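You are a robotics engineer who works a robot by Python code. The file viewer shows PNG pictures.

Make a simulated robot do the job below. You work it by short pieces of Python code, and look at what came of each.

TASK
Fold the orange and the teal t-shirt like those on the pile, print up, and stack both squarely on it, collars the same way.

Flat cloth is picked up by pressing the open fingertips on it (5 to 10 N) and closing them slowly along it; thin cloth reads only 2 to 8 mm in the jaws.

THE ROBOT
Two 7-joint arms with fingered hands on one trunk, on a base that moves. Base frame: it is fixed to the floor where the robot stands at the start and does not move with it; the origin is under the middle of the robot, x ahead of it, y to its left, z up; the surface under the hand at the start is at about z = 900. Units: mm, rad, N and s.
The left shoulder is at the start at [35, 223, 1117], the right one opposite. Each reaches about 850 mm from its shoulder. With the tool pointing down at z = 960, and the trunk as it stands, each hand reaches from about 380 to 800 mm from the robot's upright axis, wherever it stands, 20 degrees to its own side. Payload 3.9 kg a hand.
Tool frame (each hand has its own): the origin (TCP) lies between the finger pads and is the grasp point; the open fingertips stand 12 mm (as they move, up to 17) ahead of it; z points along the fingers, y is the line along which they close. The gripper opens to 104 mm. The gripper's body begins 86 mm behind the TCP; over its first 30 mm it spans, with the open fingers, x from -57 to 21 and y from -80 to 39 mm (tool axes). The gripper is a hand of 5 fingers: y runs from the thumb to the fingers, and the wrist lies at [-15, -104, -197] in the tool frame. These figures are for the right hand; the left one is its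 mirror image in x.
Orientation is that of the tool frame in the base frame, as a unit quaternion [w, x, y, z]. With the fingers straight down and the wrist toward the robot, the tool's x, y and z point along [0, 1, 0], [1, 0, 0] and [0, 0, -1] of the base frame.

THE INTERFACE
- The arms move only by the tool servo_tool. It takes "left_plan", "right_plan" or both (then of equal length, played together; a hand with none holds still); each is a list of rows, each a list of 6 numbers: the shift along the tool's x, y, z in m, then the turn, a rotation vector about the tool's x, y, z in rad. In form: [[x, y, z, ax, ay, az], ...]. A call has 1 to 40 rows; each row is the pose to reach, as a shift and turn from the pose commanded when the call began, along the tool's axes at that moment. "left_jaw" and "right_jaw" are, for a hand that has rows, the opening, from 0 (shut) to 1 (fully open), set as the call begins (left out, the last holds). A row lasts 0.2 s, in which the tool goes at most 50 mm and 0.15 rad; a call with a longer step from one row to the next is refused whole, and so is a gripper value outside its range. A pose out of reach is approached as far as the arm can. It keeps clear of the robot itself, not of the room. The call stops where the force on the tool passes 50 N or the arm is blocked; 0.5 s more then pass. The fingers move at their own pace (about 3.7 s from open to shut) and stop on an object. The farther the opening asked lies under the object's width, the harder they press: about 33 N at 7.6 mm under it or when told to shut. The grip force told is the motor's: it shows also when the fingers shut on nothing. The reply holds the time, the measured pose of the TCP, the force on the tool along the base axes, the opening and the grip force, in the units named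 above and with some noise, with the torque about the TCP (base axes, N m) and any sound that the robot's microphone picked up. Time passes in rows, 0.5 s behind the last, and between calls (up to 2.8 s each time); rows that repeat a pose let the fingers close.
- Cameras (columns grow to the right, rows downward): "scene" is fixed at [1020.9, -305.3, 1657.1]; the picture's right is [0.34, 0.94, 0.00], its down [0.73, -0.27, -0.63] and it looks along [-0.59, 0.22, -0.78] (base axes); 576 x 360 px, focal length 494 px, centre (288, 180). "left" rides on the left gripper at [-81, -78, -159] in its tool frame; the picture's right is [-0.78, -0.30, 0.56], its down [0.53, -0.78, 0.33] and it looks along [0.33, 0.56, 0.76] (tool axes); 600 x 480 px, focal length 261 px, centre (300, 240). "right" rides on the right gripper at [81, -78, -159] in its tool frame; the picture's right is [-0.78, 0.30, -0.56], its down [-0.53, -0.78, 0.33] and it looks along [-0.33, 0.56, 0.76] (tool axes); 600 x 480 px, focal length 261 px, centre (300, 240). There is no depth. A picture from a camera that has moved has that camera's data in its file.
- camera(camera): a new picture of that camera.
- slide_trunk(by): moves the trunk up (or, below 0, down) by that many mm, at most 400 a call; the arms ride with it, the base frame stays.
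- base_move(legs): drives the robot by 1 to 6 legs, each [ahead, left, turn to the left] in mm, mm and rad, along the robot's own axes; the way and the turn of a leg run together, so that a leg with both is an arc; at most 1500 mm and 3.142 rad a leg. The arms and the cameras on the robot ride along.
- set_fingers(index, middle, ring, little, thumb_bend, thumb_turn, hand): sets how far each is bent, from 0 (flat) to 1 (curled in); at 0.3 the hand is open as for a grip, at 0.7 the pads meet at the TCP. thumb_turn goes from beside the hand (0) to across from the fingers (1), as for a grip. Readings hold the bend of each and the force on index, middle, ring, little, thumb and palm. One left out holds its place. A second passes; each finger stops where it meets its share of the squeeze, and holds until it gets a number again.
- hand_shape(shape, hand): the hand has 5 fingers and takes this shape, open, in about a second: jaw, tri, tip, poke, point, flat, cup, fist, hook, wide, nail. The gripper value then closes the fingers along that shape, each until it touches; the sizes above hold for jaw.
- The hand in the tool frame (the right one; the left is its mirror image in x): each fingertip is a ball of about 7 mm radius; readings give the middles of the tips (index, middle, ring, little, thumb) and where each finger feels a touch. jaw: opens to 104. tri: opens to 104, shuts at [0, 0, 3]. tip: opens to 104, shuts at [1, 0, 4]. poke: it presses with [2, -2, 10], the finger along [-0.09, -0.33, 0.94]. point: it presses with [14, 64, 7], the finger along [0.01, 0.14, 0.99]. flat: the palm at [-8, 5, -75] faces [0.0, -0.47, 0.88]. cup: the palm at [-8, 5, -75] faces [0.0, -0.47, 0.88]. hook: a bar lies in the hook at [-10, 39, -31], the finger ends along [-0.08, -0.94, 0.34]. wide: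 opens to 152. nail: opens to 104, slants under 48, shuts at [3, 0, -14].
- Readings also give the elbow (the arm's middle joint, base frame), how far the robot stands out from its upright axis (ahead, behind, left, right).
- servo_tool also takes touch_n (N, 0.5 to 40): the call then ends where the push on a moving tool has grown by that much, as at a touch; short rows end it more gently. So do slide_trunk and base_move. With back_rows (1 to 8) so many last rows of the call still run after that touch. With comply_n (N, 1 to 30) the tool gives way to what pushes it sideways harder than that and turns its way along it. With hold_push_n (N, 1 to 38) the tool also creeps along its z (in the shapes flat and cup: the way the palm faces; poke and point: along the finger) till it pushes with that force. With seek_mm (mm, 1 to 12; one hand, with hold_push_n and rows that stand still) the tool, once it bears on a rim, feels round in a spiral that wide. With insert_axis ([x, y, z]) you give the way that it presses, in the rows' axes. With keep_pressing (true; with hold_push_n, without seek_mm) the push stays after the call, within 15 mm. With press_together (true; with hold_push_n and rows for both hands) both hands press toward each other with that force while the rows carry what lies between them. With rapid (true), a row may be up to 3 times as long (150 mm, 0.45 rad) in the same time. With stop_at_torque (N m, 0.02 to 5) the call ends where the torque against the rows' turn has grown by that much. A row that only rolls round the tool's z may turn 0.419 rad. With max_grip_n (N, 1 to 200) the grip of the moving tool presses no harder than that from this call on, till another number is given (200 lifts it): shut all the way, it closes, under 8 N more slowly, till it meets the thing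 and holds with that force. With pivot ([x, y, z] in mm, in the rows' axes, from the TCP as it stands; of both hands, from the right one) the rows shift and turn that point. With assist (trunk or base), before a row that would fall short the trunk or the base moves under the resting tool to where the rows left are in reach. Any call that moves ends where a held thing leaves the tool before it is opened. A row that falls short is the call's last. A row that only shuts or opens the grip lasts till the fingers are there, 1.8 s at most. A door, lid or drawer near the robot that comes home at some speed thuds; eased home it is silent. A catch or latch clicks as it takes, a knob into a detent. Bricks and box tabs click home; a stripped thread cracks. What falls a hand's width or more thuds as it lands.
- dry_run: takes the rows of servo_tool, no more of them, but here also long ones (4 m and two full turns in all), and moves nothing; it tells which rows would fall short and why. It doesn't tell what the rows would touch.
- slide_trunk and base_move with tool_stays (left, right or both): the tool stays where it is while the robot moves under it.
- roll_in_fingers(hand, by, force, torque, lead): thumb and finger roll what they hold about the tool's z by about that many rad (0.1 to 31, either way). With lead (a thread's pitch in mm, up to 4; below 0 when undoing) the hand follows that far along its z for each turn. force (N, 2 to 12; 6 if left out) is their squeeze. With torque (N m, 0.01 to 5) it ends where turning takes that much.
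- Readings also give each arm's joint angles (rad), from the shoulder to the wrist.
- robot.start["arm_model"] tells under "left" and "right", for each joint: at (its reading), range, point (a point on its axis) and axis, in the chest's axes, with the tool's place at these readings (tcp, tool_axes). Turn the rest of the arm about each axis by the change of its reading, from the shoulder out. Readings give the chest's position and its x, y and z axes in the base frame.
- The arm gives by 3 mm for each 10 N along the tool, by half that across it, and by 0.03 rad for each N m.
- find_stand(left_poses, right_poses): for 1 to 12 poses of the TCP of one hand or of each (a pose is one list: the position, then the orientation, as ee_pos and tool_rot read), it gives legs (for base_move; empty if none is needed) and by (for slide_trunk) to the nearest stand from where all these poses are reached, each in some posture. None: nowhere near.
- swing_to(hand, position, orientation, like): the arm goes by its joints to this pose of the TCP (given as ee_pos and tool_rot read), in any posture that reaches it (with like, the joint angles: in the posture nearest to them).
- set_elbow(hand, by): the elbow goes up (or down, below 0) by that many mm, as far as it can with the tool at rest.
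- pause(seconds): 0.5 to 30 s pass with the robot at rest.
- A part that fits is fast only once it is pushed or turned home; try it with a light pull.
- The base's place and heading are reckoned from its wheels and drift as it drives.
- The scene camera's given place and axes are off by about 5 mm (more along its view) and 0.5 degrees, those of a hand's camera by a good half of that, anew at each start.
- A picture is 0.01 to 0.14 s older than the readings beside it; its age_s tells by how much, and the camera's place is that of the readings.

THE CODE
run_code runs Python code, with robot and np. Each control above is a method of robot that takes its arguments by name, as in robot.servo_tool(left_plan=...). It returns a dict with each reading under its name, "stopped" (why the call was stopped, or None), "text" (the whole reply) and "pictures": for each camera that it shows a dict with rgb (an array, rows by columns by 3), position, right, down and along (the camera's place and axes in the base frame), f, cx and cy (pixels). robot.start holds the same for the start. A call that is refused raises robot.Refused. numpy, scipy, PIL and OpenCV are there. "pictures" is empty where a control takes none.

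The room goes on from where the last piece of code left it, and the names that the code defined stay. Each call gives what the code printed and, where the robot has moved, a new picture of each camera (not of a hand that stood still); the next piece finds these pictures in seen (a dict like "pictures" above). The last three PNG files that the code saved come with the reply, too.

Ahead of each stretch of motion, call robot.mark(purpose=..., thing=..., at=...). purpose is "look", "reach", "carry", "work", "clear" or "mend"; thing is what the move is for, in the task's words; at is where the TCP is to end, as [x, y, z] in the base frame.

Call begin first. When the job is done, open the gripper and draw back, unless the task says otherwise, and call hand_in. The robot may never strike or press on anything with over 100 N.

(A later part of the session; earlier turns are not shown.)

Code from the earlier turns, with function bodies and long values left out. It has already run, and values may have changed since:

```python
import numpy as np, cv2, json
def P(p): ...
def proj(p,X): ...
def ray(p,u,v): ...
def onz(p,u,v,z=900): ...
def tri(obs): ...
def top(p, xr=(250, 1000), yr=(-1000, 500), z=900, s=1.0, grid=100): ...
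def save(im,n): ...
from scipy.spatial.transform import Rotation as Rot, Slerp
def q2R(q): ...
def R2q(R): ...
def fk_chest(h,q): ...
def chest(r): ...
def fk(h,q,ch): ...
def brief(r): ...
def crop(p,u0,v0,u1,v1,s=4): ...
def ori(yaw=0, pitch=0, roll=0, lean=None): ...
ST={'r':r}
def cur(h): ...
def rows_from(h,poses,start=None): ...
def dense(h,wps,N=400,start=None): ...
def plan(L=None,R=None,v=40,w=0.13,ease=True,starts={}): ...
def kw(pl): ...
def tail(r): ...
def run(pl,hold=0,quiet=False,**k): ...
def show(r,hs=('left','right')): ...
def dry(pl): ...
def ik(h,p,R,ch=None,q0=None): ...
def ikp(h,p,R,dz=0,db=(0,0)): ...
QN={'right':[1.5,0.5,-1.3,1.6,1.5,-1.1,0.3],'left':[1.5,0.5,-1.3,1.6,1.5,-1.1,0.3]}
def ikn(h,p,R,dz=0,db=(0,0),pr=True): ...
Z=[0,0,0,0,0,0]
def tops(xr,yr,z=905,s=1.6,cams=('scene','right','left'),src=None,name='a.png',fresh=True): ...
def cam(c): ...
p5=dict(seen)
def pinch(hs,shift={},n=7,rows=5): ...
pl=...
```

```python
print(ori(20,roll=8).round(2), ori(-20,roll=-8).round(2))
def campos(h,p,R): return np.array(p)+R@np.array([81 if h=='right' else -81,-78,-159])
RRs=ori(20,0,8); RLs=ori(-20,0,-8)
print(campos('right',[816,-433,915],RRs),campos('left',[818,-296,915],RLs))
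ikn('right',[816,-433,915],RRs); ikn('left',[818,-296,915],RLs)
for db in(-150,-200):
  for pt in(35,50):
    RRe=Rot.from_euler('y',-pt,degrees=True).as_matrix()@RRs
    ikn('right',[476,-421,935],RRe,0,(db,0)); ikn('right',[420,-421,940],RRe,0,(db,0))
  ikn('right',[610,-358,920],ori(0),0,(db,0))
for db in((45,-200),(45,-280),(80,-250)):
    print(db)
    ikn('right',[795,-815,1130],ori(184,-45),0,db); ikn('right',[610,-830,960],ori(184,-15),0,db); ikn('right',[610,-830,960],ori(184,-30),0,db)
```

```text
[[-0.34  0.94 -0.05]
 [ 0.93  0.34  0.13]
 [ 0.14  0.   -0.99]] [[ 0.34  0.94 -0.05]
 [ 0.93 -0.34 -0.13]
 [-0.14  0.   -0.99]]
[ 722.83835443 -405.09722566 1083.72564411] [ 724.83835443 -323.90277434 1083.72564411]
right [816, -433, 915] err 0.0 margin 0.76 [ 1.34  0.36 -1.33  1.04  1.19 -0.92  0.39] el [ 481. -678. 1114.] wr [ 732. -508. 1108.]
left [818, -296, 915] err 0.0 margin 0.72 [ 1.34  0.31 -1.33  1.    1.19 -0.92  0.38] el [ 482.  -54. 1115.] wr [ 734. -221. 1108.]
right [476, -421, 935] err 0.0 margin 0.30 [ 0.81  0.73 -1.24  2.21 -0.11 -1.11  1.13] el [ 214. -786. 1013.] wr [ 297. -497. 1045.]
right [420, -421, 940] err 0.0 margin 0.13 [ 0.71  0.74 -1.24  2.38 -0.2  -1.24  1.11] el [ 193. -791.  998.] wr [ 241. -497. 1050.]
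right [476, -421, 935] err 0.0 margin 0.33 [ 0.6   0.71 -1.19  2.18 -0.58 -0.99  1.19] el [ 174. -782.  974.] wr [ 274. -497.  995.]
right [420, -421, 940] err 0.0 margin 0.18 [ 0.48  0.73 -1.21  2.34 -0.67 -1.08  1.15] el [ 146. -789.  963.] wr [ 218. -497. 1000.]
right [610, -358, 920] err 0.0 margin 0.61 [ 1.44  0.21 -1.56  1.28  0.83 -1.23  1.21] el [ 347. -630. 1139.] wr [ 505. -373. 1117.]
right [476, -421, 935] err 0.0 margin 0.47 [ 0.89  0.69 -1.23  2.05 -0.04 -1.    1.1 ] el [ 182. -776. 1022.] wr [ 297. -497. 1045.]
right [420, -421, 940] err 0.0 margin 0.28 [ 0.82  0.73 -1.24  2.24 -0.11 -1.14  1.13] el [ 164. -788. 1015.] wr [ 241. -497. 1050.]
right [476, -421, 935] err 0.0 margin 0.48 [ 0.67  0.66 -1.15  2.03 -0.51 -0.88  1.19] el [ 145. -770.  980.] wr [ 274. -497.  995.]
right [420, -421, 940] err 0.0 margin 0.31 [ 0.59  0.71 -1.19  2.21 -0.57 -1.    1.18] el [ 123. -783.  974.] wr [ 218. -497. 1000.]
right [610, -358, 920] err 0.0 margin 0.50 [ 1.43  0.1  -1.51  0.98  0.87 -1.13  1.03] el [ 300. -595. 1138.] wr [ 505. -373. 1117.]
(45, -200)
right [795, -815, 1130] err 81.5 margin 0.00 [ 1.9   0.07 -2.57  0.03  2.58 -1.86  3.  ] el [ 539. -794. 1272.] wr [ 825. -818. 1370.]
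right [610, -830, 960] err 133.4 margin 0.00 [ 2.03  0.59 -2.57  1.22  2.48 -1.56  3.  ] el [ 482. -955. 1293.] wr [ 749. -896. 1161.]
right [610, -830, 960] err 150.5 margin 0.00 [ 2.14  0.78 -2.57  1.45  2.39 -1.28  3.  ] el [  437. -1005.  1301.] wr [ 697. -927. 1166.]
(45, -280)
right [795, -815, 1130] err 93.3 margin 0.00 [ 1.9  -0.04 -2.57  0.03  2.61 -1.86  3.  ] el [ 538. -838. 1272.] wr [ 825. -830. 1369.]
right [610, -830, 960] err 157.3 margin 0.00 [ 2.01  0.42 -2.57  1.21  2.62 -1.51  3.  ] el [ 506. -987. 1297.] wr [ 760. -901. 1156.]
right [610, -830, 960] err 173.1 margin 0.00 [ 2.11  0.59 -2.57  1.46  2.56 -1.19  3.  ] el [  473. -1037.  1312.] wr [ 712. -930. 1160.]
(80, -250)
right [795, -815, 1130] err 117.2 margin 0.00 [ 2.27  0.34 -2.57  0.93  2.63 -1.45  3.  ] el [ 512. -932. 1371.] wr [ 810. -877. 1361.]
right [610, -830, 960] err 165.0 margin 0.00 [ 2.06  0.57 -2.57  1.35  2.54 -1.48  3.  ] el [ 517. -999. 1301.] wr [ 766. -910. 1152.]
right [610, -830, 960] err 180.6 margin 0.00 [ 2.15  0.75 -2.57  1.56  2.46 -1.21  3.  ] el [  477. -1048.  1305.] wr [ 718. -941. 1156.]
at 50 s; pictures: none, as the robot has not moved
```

```python
def ikn(h,p,R,dz=0,db=(0,0),pr=True):
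    c=chest(ST['r']); ch=(c[0]+[db[0],db[1],dz],c[1])
    a=R@np.array([0,0.6,0.8]); xx=R[:,0]
    yaw=np.arctan2(-xx[0],xx[1]); yaw=yaw if h=='right' else -yaw
    if yaw<-1.7: yaw+=2*np.pi
    q0=np.array(QN[h]); q0[6]=1.5-yaw
    q,e,m,pts=ik(h,np.array(p,float),R,ch,q0)
    if pr: print(h,np.round(p).tolist(),'err %.1f margin %.2f'%(e,m),q.round(2),'el',pts[3].round(),'wr',pts[5].round())
    return q,e,m,pts
for db in((45,-200),(45,-280),(80,-250)):
    print(db)
    ikn('right',[795,-815,1130],ori(184,-45),0,db); ikn('right',[610,-830,960],ori(184,-15),0,db); ikn('right',[610,-830,960],ori(184,-30),0,db)
robot.mark(purpose='reach',thing='orange t-shirt, both shoulders',at=[816,-433,950])
pl=plan(L=[([775,-350,995],ori(-55,-4,10)),([812,-296,960],RLs)],R=[([600,-465,1010],ori(60,0,4)),([810,-433,960],RRs)],v=40)
dry(pl)
r=run(pl)
tops((600,900),(-520,-200),z=908,s=2.2,cams=('right','left'))
```

```text
(45, -200)
right [795, -815, 1130] err 0.0 margin 0.35 [ 1.93  0.65 -1.64  1.28  1.71 -1.66 -2.58] el [ 480. -966. 1278.] wr [ 728. -805. 1343.]
right [610, -830, 960] err 0.0 margin 0.28 [ 1.71  0.88 -1.77  1.73  1.9  -1.73 -2.36] el [  445. -1023.  1212.] wr [ 659. -812. 1178.]
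right [610, -830, 960] err 0.0 margin 0.42 [ 1.67  1.02 -1.68  1.97  1.68 -1.59 -2.25] el [  411. -1052.  1201.] wr [ 601. -816. 1183.]
(45, -280)
right [795, -815, 1130] err 0.0 margin 0.37 [ 1.93  0.49 -1.64  1.26  1.73 -1.64 -2.44] el [  504. -1000.  1286.] wr [ 728. -805. 1343.]
right [610, -830, 960] err 0.0 margin 0.33 [ 1.7   0.7  -1.75  1.72  1.94 -1.67 -2.19] el [  485. -1058.  1213.] wr [ 659. -812. 1178.]
right [610, -830, 960] err 0.0 margin 0.47 [ 1.69  0.8  -1.71  1.97  1.71 -1.54 -2.05] el [  464. -1085.  1210.] wr [ 601. -816. 1183.]
(80, -250)
right [795, -815, 1130] err 0.0 margin 0.37 [ 1.96  0.64 -1.65  1.46  1.75 -1.64 -2.39] el [  515. -1012.  1287.] wr [ 728. -805. 1343.]
right [610, -830, 960] err 0.0 margin 0.34 [ 1.71  0.83 -1.75  1.88  1.93 -1.67 -2.17] el [  491. -1062.  1212.] wr [ 659. -812. 1178.]
right [610, -830, 960] err 0.0 margin 0.40 [ 1.68  0.94 -1.7   2.11  1.69 -1.55 -2.04] el [  466. -1086.  1206.] wr [ 601. -816. 1183.]
every row is in reach
left fingertips at the last pose, as now bent (base frame): [[828.0, -309.0, 958.0], [834.0, -293.0, 955.0], [841.0, -277.0, 956.0], [848.0, -262.0, 967.0], [792.0, -289.0, 958.0]]
right fingertips at the last pose, as now bent (base frame): [[827.0, -420.0, 957.0], [833.0, -435.0, 954.0], [838.0, -452.0, 955.0], [846.0, -466.0, 966.0], [790.0, -439.0, 957.0]]
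t 52.9 stopped None chest z 1191.6 [("left joints allow a turn about the tool's z of", [0.873, -1.396]), ("right joints allow a turn about the tool's z of", [1.396, -0.873])]
  left [811.8, -295.1, 960.6] F [-0.1, -0.4, 0.0] w 25.6 g 0.1 ff [0.0, 0.0, 0.0, 0.0, 0.0, 0.1] q [1.44, 0.36, -1.38, 1.09, 1.25, -0.97, 0.44] el [482.0, -40.0, 1145.0]
  right [810.2, -431.6, 959.6] F [-0.2, -0.5, -0.8] w 26.4 g 0.1 ff [0.0, 0.0, 0.1, 0.0, 0.1, 0.0] q [1.32, 0.36, -1.15, 1.12, 1.08, -1.09, 0.4] el [479.0, -680.0, 1113.0]
at 53 s; pictures: scene, right, left, a.png
```

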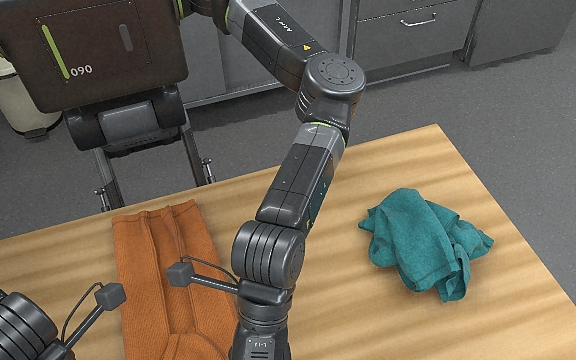

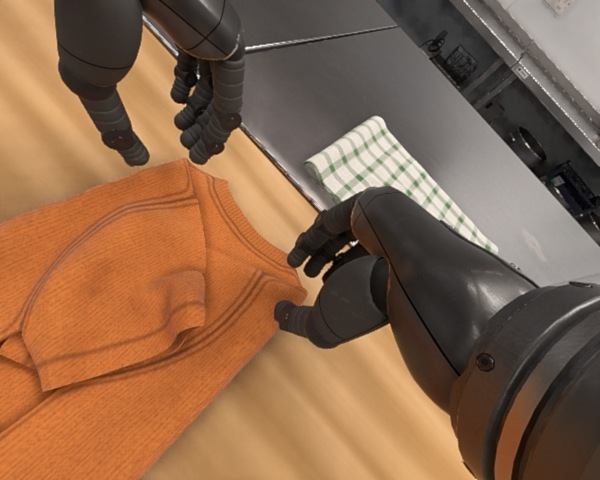

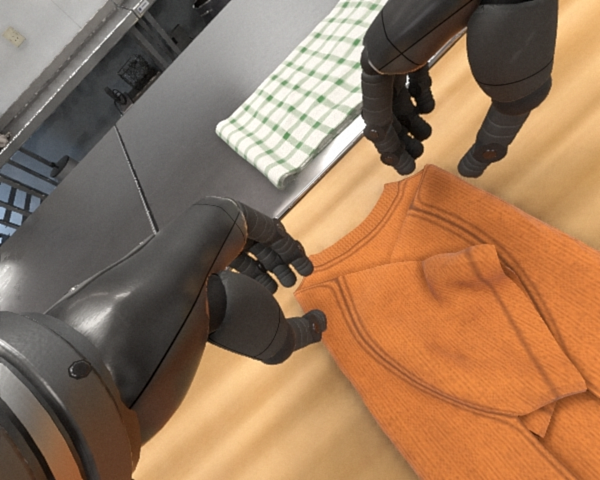

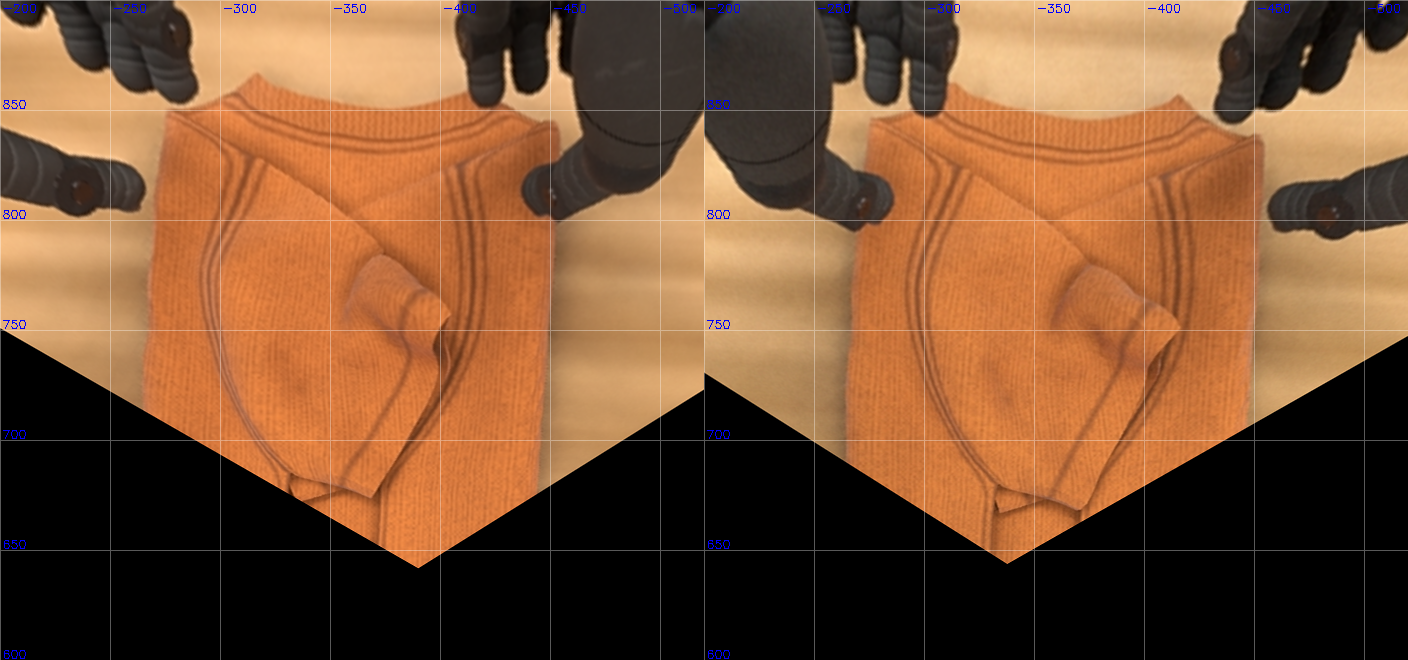

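```python
robot.mark(purpose='reach',thing='orange t-shirt, both shoulders',at=[808,-431,915])
r=run(plan(L=[([814,-298,924],RLs)],R=[([809,-430,924],RRs)],v=20),quiet=True)
robot.mark(purpose='work',thing='orange t-shirt, pinch up both shoulders',at=[800,-434,914])
pinch(('left','right'),dict(left=-9,right=-9),rows=6)
def Ry(d): return Rot.from_euler('y',d,degrees=True).as_matrix()
def Rx(d): return Rot.from_euler('x',d,degrees=True).as_matrix()
def Rz(d): return Rot.from_euler('z',d,degrees=True).as_matrix()
robot.mark(purpose='work',thing='orange t-shirt, fold in half',at=[481,-421,935])
pl=plan(L=[([775,-293,955],Ry(-6)@RLs),([705,-290,1024],Ry(-20)@RLs)],R=[([770,-433,955],Ry(-6)@RRs),([700,-430,1024],Ry(-20)@RRs)],v=28)
r=run(pl)
```

```text
t 56.6 stopped None chest z 1192.2 [('left_mean force', [-0.04, 0.17, 2.66]), ('right_mean force', [0.14, -0.61, 2.73]), ("left joints allow a turn about the tool's z of", [0.698, -1.396]), ("right joints allow a turn about the tool's z of", [1.396, -0.873])]
  left [813.5, -300.7, 914.1] F [-0.1, 1.0, 5.8] w 26.6 g 0.0 ff [0.1, 0.0, 0.1, 0.1, 0.0, 0.1] q [1.37, 0.33, -1.41, 1.02, 1.23, -0.88, 0.42] el [481.0, -50.0, 1124.0]
  right [809.0, -429.0, 914.5] F [0.3, -1.3, 6.4] w 26.0 g 0.2 ff [0.0, 0.0, 0.1, 0.1, 0.0, 0.1] q [1.24, 0.34, -1.15, 1.09, 1.05, -1.0, 0.38] el [474.0, -676.0, 1090.0]
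t 58.6 stopped None chest z 1192.1 [('left_mean force', [1.04, -0.81, 7.23]), ('right_mean force', [0.6, 1.18, 6.88]), ("left joints allow a turn about the tool's z of", [0.873, -1.396]), ("right joints allow a turn about the tool's z of", [1.571, -0.873])]
  left [805.1, -299.2, 914.4] F [0.8, -1.2, 6.4] w 0.0 g 33.2 ff [0.0, 0.0, 0.0, 0.1, 0.0, 0.1] q [1.37, 0.36, -1.41, 1.09, 1.21, -0.88, 0.46] el [478.0, -40.0, 1123.0]
  right [799.9, -430.0, 914.4] F [0.6, 1.1, 6.6] w 0.0 g 33.5 ff [0.0, 0.0, 0.0, 0.0, 0.1, 0.0] q [1.23, 0.37, -1.15, 1.14, 1.03, -1.01, 0.41] el [470.0, -684.0, 1087.0]
t 60.7 stopped None chest z 1191.0 [("left joints allow a turn about the tool's z of", [3.491, -2.269]), ("right joints allow a turn about the tool's z of", [2.269, -3.491])]
  left [704.8, -289.2, 1020.4] F [-0.4, -0.4, 0.4] w 0.0 g 33.4 ff [0.0, 0.0, 0.1, 0.0, 0.1, 0.1] q [1.42, 0.7, -1.4, 1.92, 0.69, -1.04, 1.02] el [431.0, 59.0, 1147.0]
  right [700.2, -430.9, 1020.2] F [-0.1, 0.2, -0.1] w 0.0 g 33.1 ff [0.0, 0.1, 0.1, 0.0, 0.0, 0.0] q [1.2, 0.66, -1.12, 1.95, 0.65, -1.18, 0.87] el [429.0, -770.0, 1093.0]
at 61 s; pictures: scene, right, left
```

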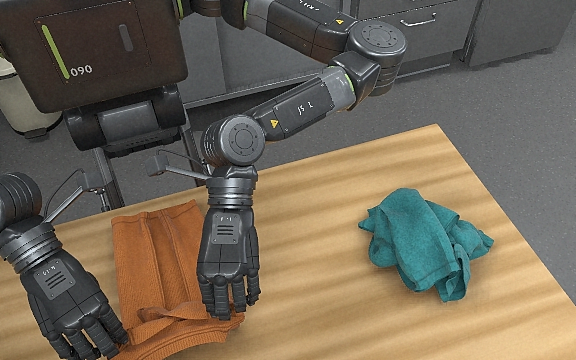

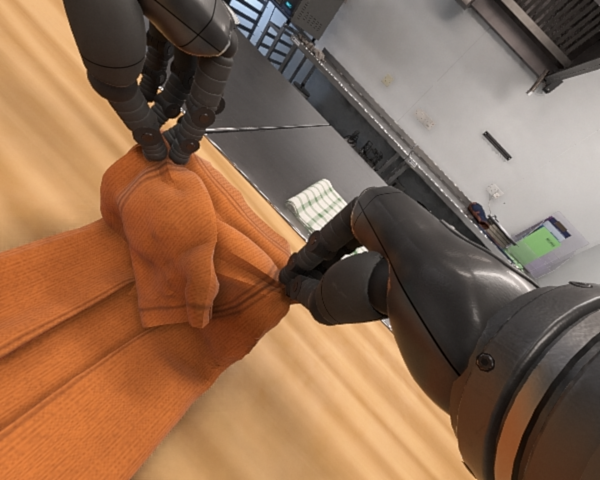

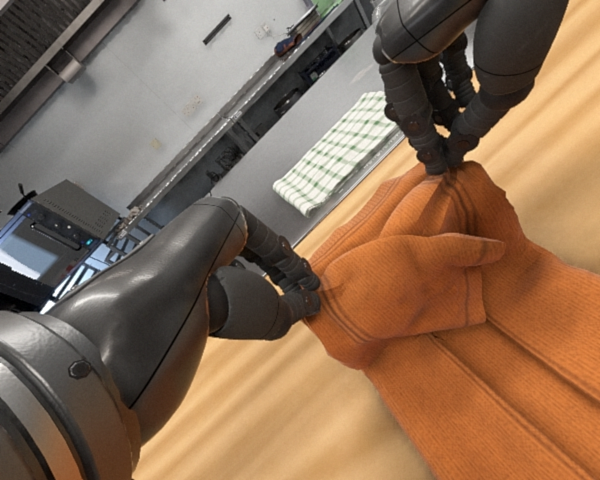

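```python
p6=dict(seen)
save(np.hstack([crop(p6['right'],60,110,320,400,3),crop(p6['left'],280,120,540,410,3)]),'a.png')
save(crop(p6['scene'],80,180,300,360,5),'b.png')
print(tri([(p6['right'],141,327),(p6['left'],485,323)]),tri([(p6['right'],200,328),(p6['left'],503,250)]))
```

```text
(array([ 653.78764764, -368.38434956,  908.33654954]), [[-2.6, 1.8], [-2.5, -2.3]]) (array([ 653.49203077, -402.70929157,  969.61495243]), [[-3.3, 2.6], [-3.5, -2.8]])
at 61 s; pictures: a.png, b.png
```

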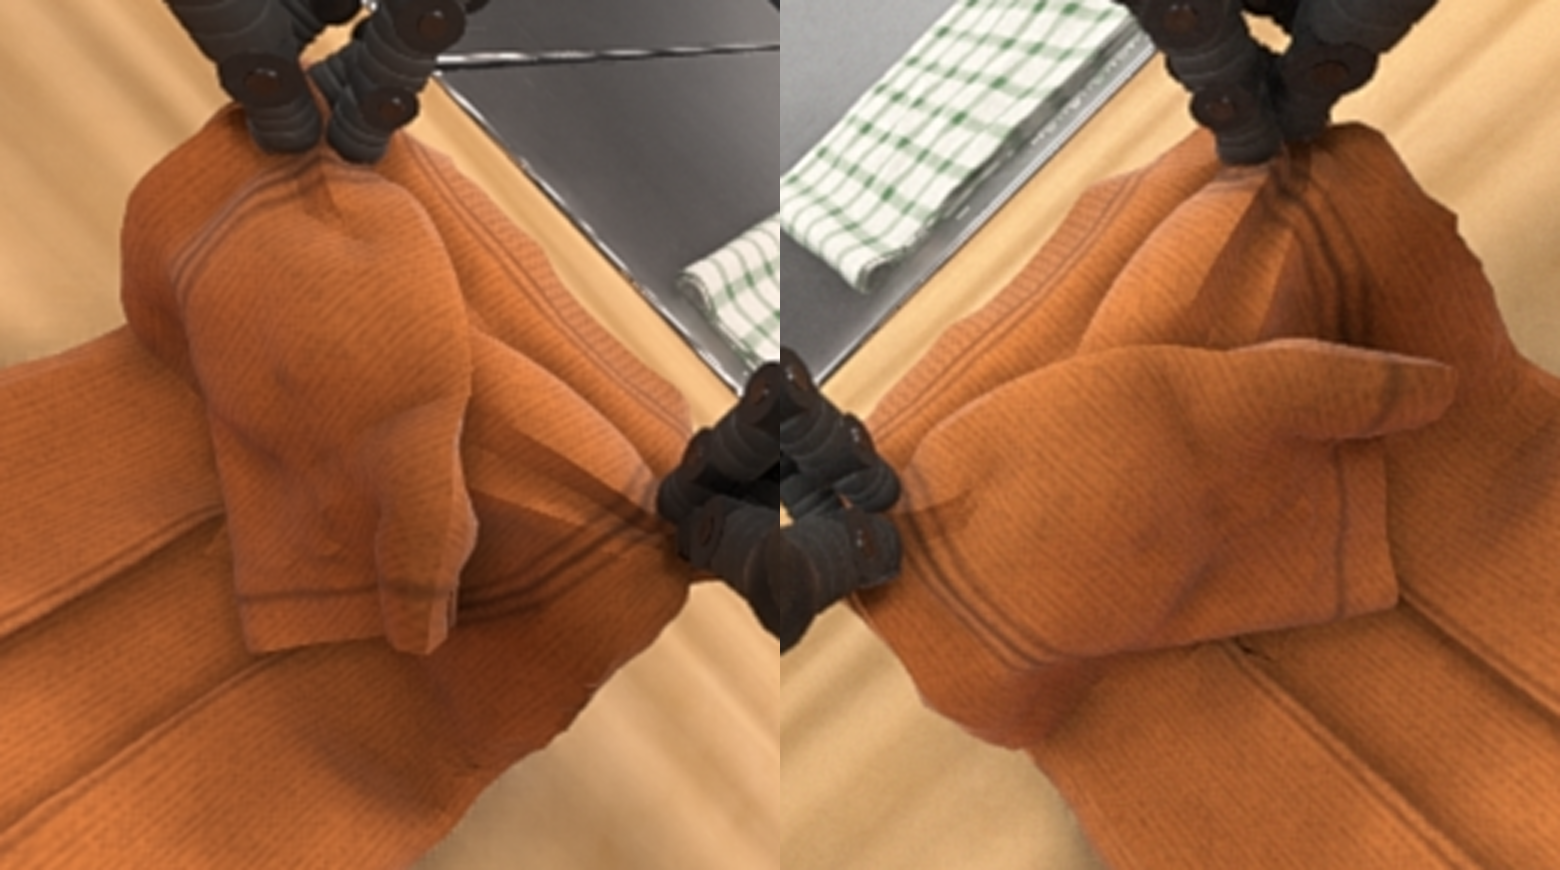

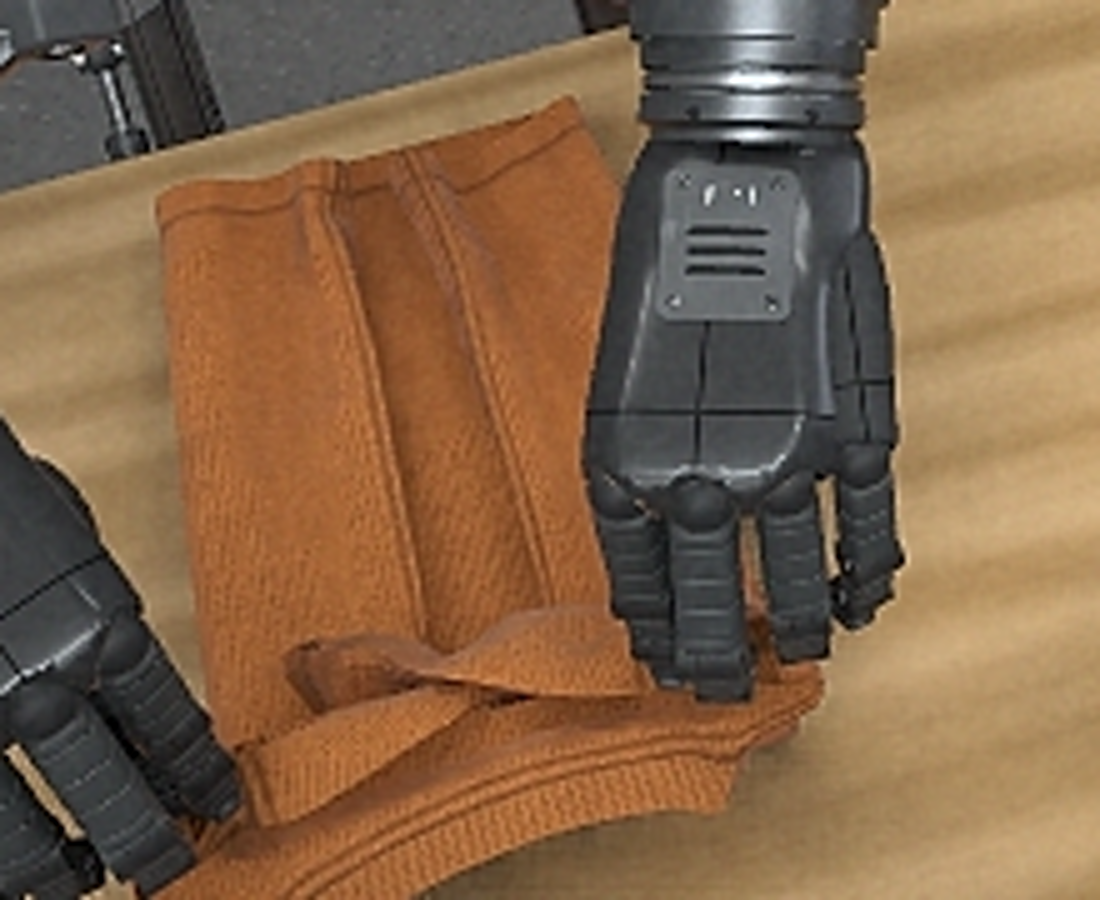

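```python
r=robot.base_move(legs=[[-155,6,0]]); ST['r']=r; show(r); print(r['robot x, y, heading'])
pl=plan(L=[([506,-282,985],Ry(-33)@RLs),([487,-281,945],Ry(-42)@RLs)],R=[([502,-423,985],Ry(-33)@RRs),([483,-422,945],Ry(-42)@RRs)],v=22)
r=run(pl)
tops((380,720),(-480,-230),z=915,s=2.2)
```

```text
t 64.1 stopped None chest z 1190.8 []
  left [552.6, -285.0, 1020.2] F [-0.3, -0.8, 0.0] w 0.0 g 32.6 ff [0.0, 0.1, 0.1, 0.1, 0.0, 0.1] q [1.42, 0.7, -1.4, 1.92, 0.69, -1.04, 1.02] el [278.0, 63.0, 1147.0]
  right [547.7, -427.2, 1019.3] F [0.0, 0.8, -0.5] w 0.0 g 32.8 ff [0.0, 0.0, 0.1, 0.0, 0.0, 0.0] q [1.2, 0.66, -1.12, 1.95, 0.64, -1.18, 0.87] el [275.0, -766.0, 1093.0]
[3.2, -357.7, 0.006]
t 66.6 stopped None chest z 1190.4 [("left joints allow a turn about the tool's z of", [1.571, -1.92]), ("right joints allow a turn about the tool's z of", [1.745, -1.571])]
  left [486.0, -280.9, 945.6] F [-0.1, -0.3, 0.9] w 0.0 g 32.8 ff [0.0, 0.1, 0.0, 0.0, 0.0, 0.0] q [1.01, 0.8, -1.49, 2.2, -0.29, -1.07, 1.36] el [221.0, 87.0, 1056.0]
  right [482.7, -422.6, 944.9] F [-0.2, 0.9, -0.2] w 0.0 g 32.9 ff [0.1, 0.0, 0.1, 0.0, 0.0, 0.0] q [0.78, 0.74, -1.24, 2.2, -0.27, -1.06, 1.16] el [202.0, -787.0, 1009.0]
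at 67 s; pictures: scene, right, left, a.png
```

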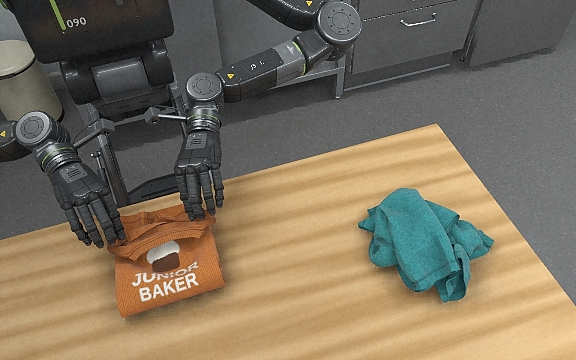

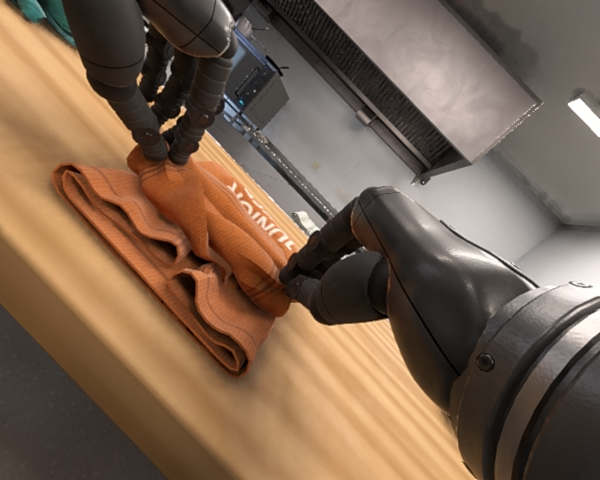

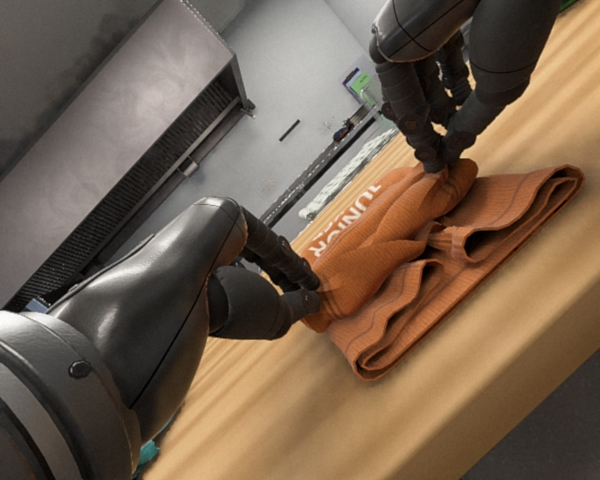

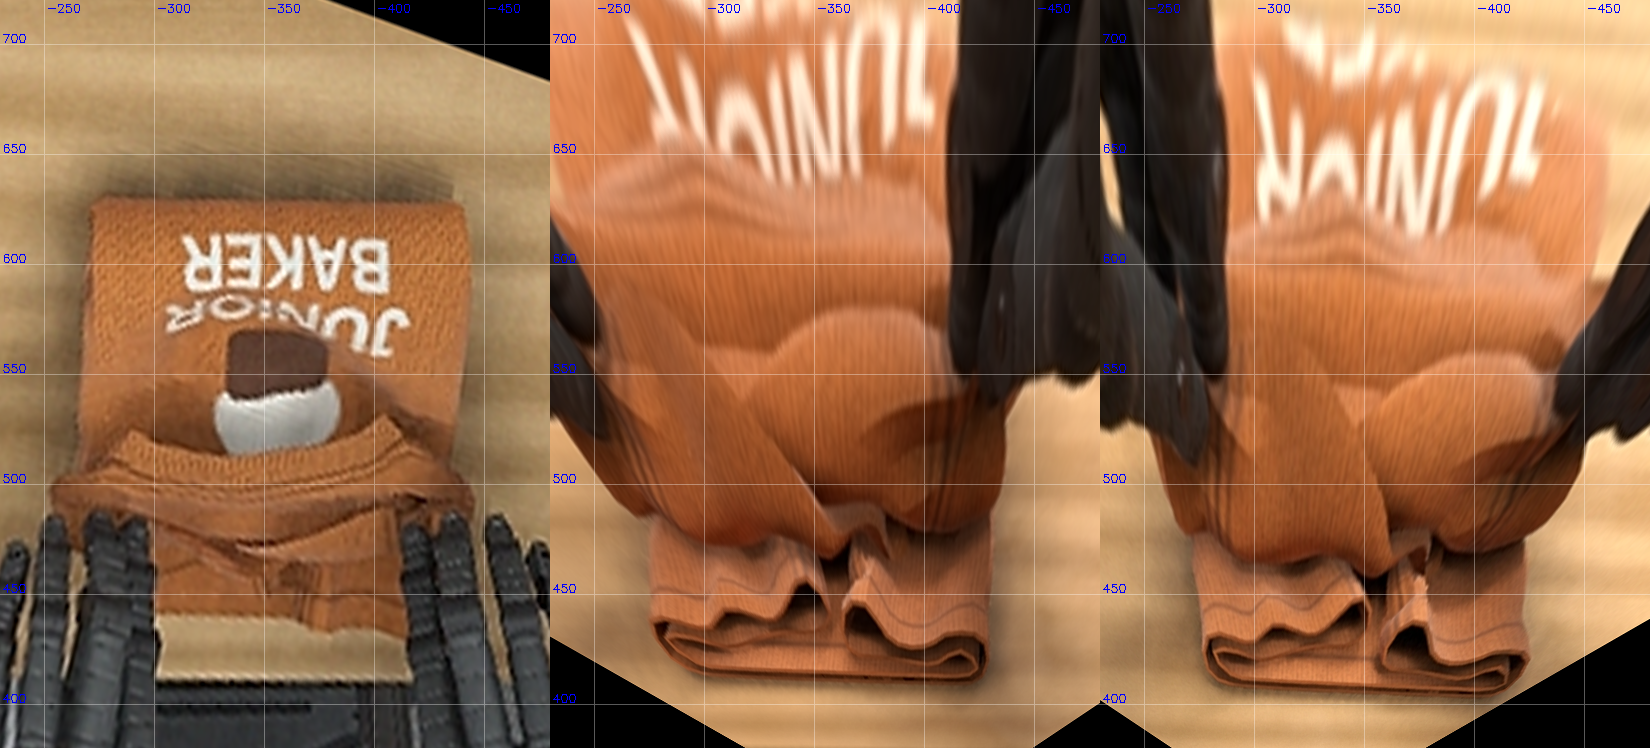

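```python
robot.mark(purpose='clear',thing='orange t-shirt, collar end',at=[425,-422,985])
pl=plan(L=[([474,-281,941],Ry(-40)@RLs),([432,-280,936],Ry(-28)@RLs),([418,-272,985],Ry(-22)@RLs)],R=[([471,-422,941],Ry(-40)@RRs),([429,-421,936],Ry(-28)@RRs),([418,-428,985],Ry(-22)@RRs)],v=8)
dry(pl)
r=run(pl,left_jaw=0.22,right_jaw=0.22)
tops((380,720),(-480,-230),z=915,s=2.2)
```

```text
every row is in reach
left fingertips at the last pose, as now bent (base frame): [[424.0, -280.0, 983.0], [430.0, -265.0, 983.0], [429.0, -246.0, 985.0], [432.0, -231.0, 997.0], [413.0, -271.0, 979.0]]
right fingertips at the last pose, as now bent (base frame): [[420.0, -419.0, 981.0], [429.0, -435.0, 983.0], [427.0, -454.0, 984.0], [431.0, -469.0, 997.0], [418.0, -429.0, 983.0]]
t 71.1 stopped None chest z 1190.4 [("left joints allow a turn about the tool's z of", [4.363, -1.571]), ("right joints allow a turn about the tool's z of", [0.698, -4.363])]
  left [418.6, -272.1, 984.6] F [-0.3, 0.1, -0.1] w 24.7 g 0.0 ff [0.0, 0.1, 0.0, 0.0, 0.1, 0.0] q [1.21, 0.87, -1.39, 2.42, 0.38, -1.26, 1.24] el [230.0, 103.0, 1106.0]
  right [418.0, -427.9, 984.3] F [-0.1, 0.0, -0.7] w 23.0 g 0.1 ff [0.0, 0.1, 0.0, 0.0, 0.0, 0.1] q [0.96, 0.76, -1.13, 2.41, 0.34, -1.39, 1.07] el [230.0, -792.0, 1047.0]
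at 72 s; pictures: scene, right, left, a.png
```

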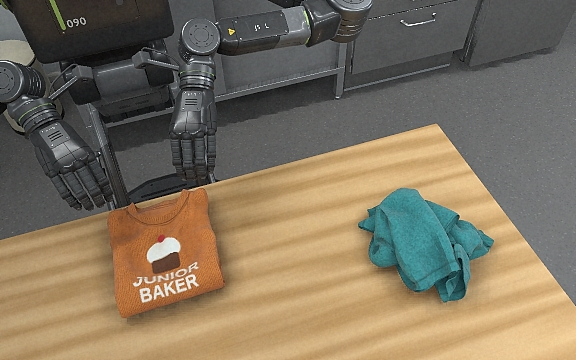

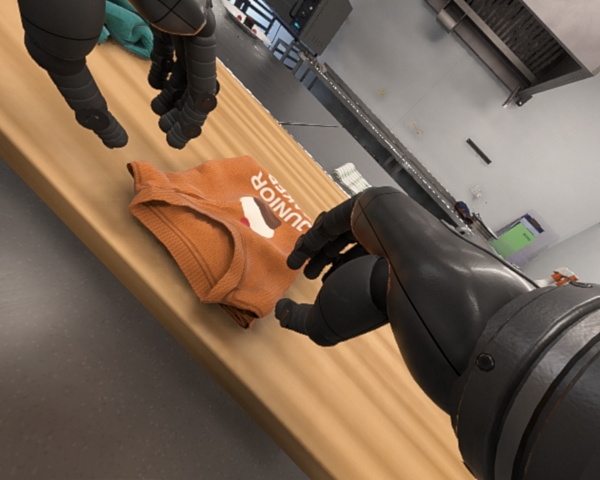

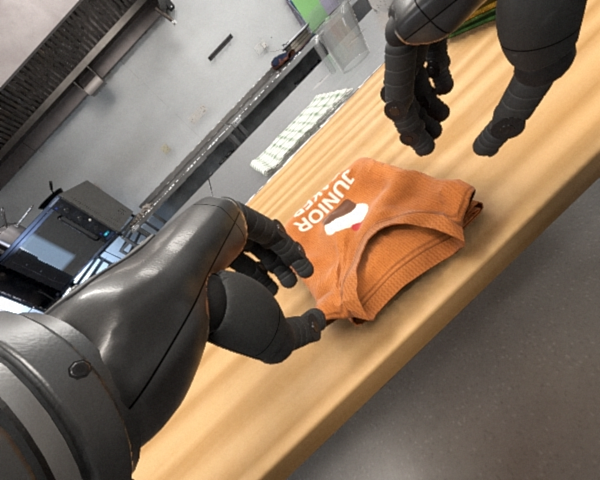

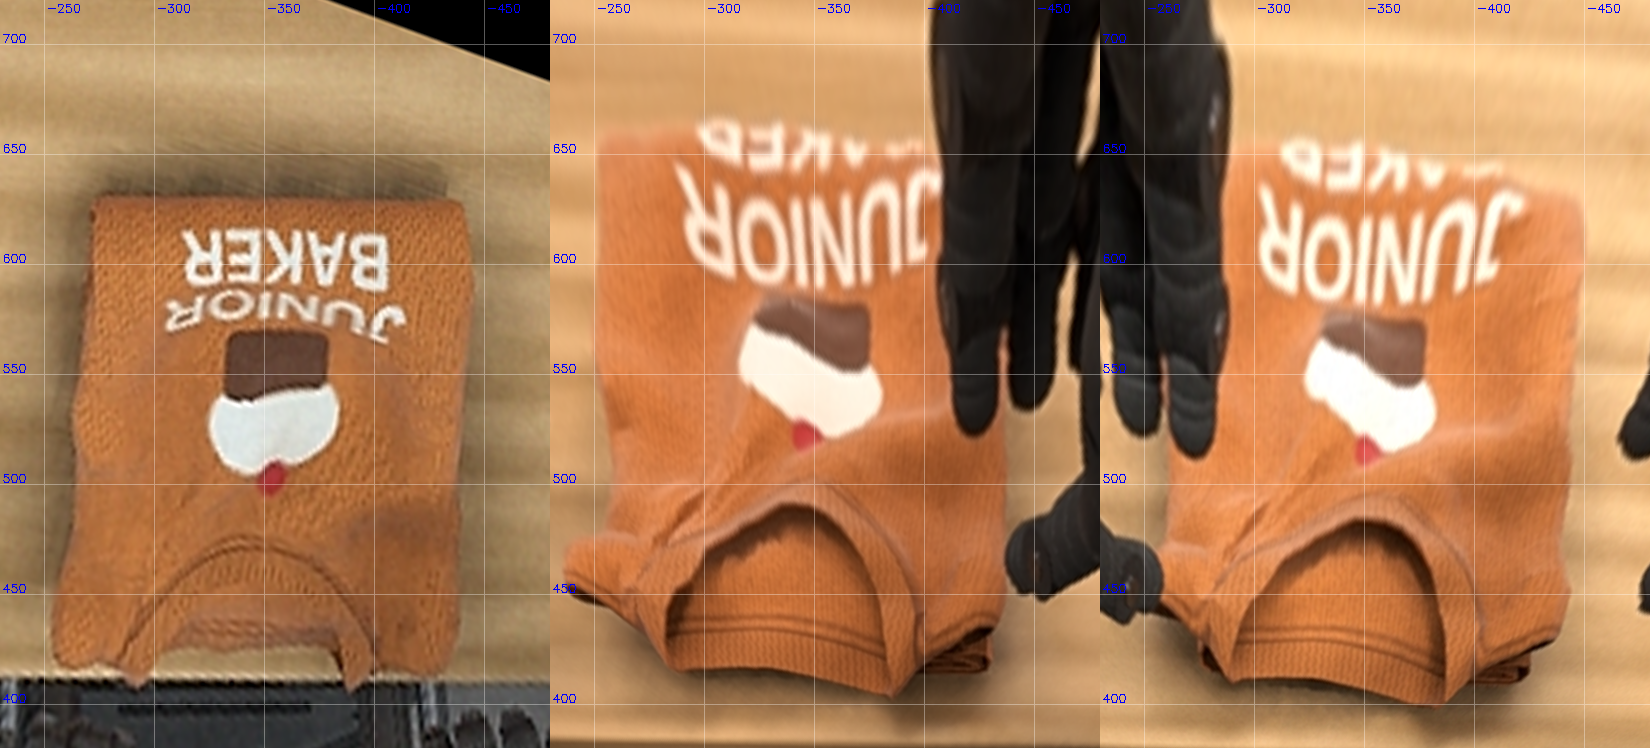

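```python
p7={c:cam(c) for c in('scene','right','left')}
def feat(p,x,y,z): return tuple(proj(p,[x,y,z])[0])
def t3(pts,z=915,src=None):
    src=src or p7
    return tri([(src[c],*feat(src[c],x,y,z)) for c,(x,y) in pts.items()])
print('cherry',t3(dict(scene=(502,-353),right=(522,-346),left=(515,-351))))
print('cup corner',t3(dict(scene=(569,-379),right=(580,-374),left=(574,-377))))
print('R of JUNIOR',t3(dict(scene=(572,-305),right=(645,-288),left=(635,-302))))
print('collar tip',t3(dict(scene=(406,-389),right=(403,-385),left=(399,-386))))
print('neck',t3(dict(scene=(461,-345),right=(490,-345),left=(483,-352))))
save(np.hstack([crop(p7['right'],110,140,330,340,4),crop(p7['left'],280,140,500,340,4)]),'a.png')
save(crop(p7['scene'],90,170,250,330,6),'b.png')
```

```text
cherry (array([ 507.62990272, -350.16324847,  923.33522008]), [[1.3, -0.5], [-0.4, 2.0], [-0.7, -1.8]])
cup corner (array([ 571.12271807, -376.44143463,  918.71424085]), [[1.3, -0.5], [0.1, 1.7], [-0.7, -1.0]])
R of JUNIOR (array([ 588.23778165, -303.74608006,  941.56727639]), [[0.8, -0.1], [-1.4, 0.5], [0.0, -2.0]])
collar tip (array([ 403.09667278, -387.26867282,  912.18857304]), [[1.1, -0.5], [0.6, 3.5], [-2.4, -1.0]])
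neck (array([ 471.1056414 , -347.41174366,  928.34547708]), [[-1.7, 0.5], [-2.9, 0.1], [-2.4, -0.4]])
at 72 s; pictures: a.png, b.png
```

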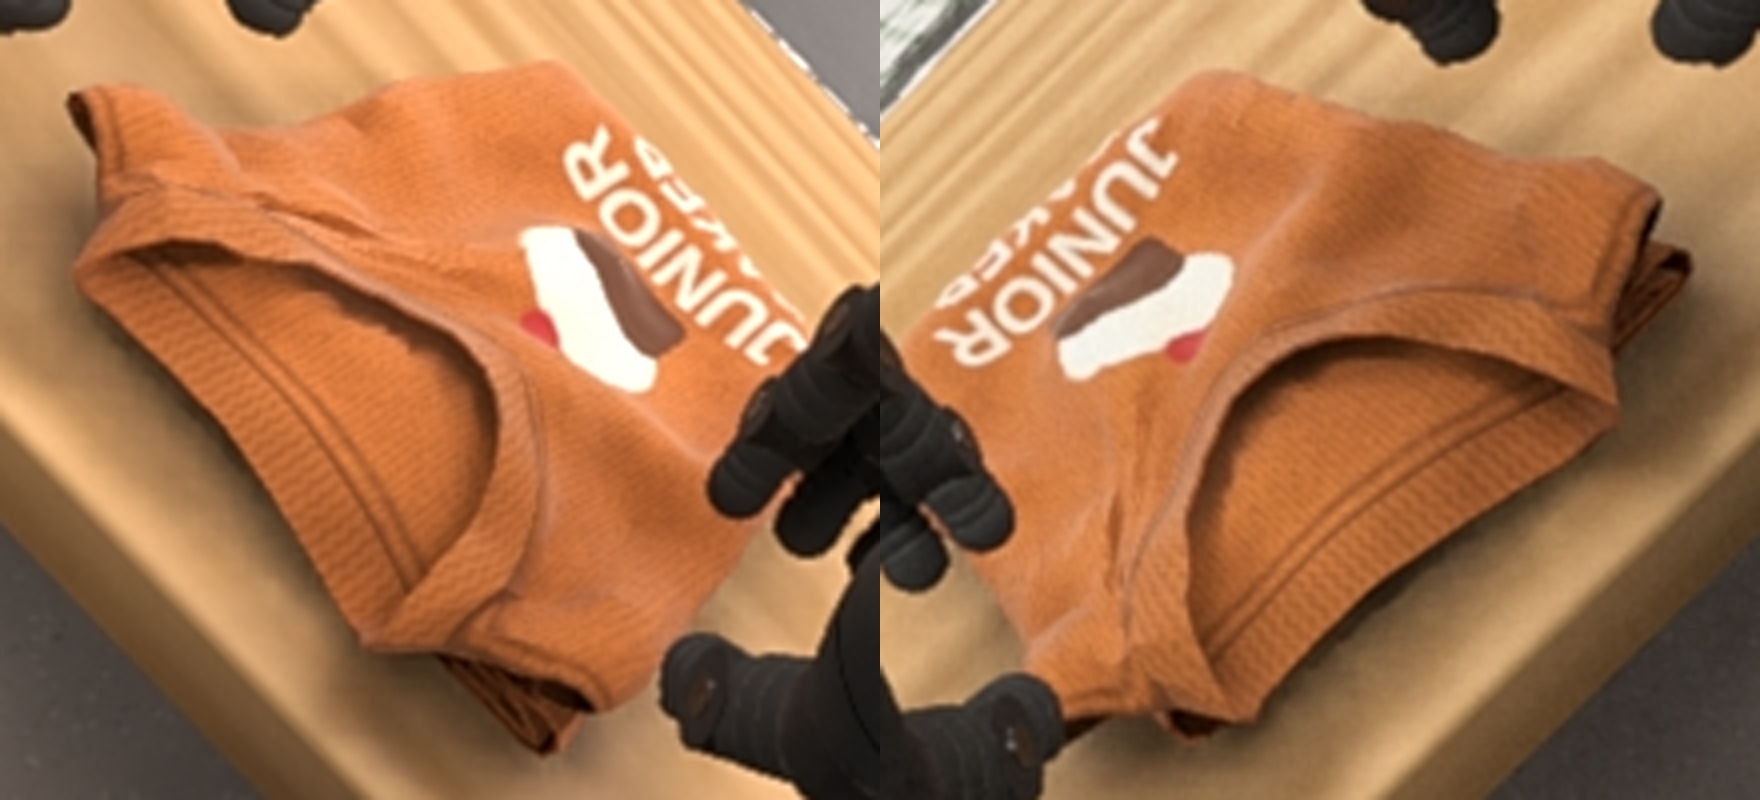

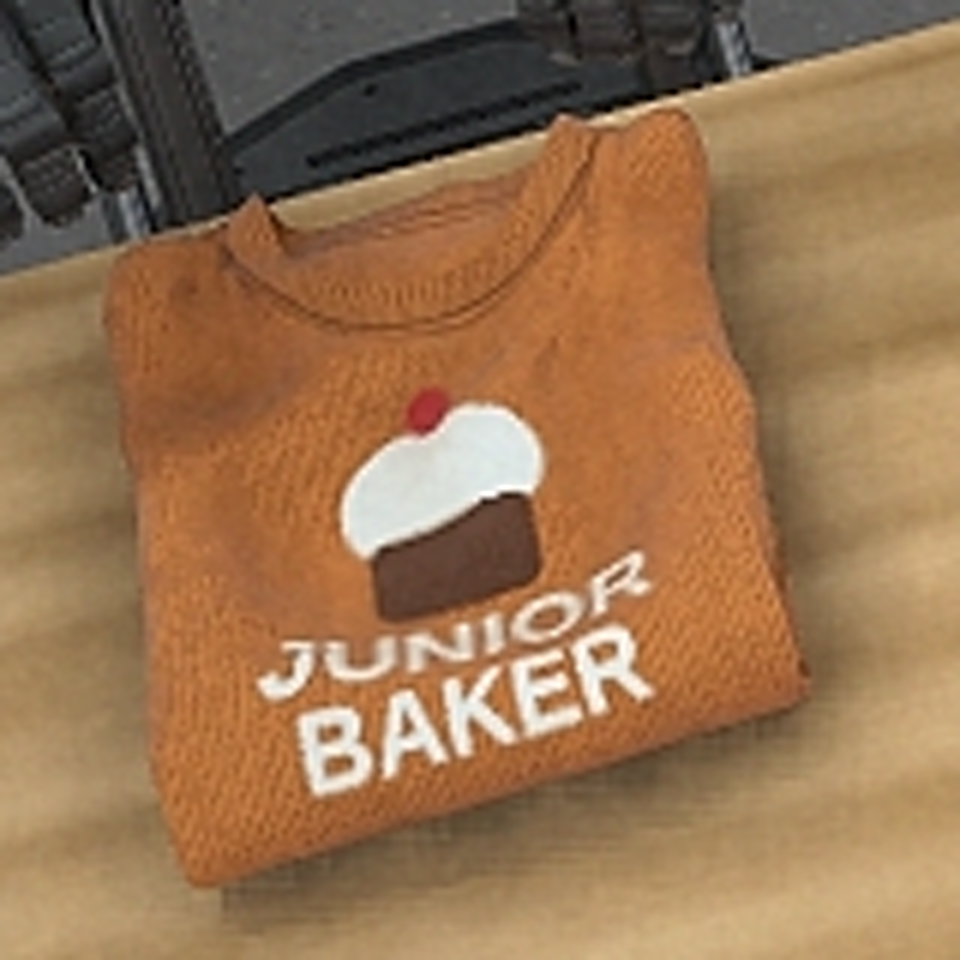

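```python
robot.mark(purpose='reach',thing='folded orange t-shirt, its folded end',at=[601,-357,925])
pl=plan(L=[([405,-240,1060],ori(-45,10,-4)),([410,-215,1100],ori(-65,0,0))],R=[([520,-385,1000],ori(8,12,4)),([601,-357,962],ori(-2,0,0))],v=40)
dry(pl)
r=run(pl,right_jaw=0.27)
tops((450,720),(-480,-230),z=930,s=2.2)
```

```text
every row is in reach
left fingertips at the last pose, as now bent (base frame): [[413.0, -234.0, 1096.0], [429.0, -228.0, 1096.0], [444.0, -220.0, 1100.0], [458.0, -216.0, 1112.0], [402.0, -197.0, 1097.0]]
right fingertips at the last pose, as now bent (base frame): [[619.0, -352.0, 959.0], [620.0, -369.0, 959.0], [619.0, -386.0, 963.0], [620.0, -400.0, 975.0], [581.0, -356.0, 960.0]]
t 73.9 stopped None chest z 1190.3 [("left joints allow a turn about the tool's z of", [2.793, -3.316]), ("right joints allow a turn about the tool's z of", [1.222, -1.745])]
  left [410.2, -214.8, 1100.8] F [-0.3, 0.0, 0.0] w 24.5 g 0.1 ff [0.1, 0.0, 0.0, 0.0, 0.0, 0.0] q [1.64, 0.96, -1.25, 1.99, 1.8, -1.24, -0.08] el [221.0, 124.0, 1205.0]
  right [601.4, -356.4, 963.0] F [-0.4, 0.2, -0.6] w 27.0 g 0.1 ff [0.1, 0.0, 0.0, 0.1, 0.0, 0.0] q [1.25, 0.16, -1.12, 1.34, 0.57, -1.51, 1.02] el [332.0, -615.0, 1087.0]
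at 74 s; pictures: scene, right, left, a.png
```

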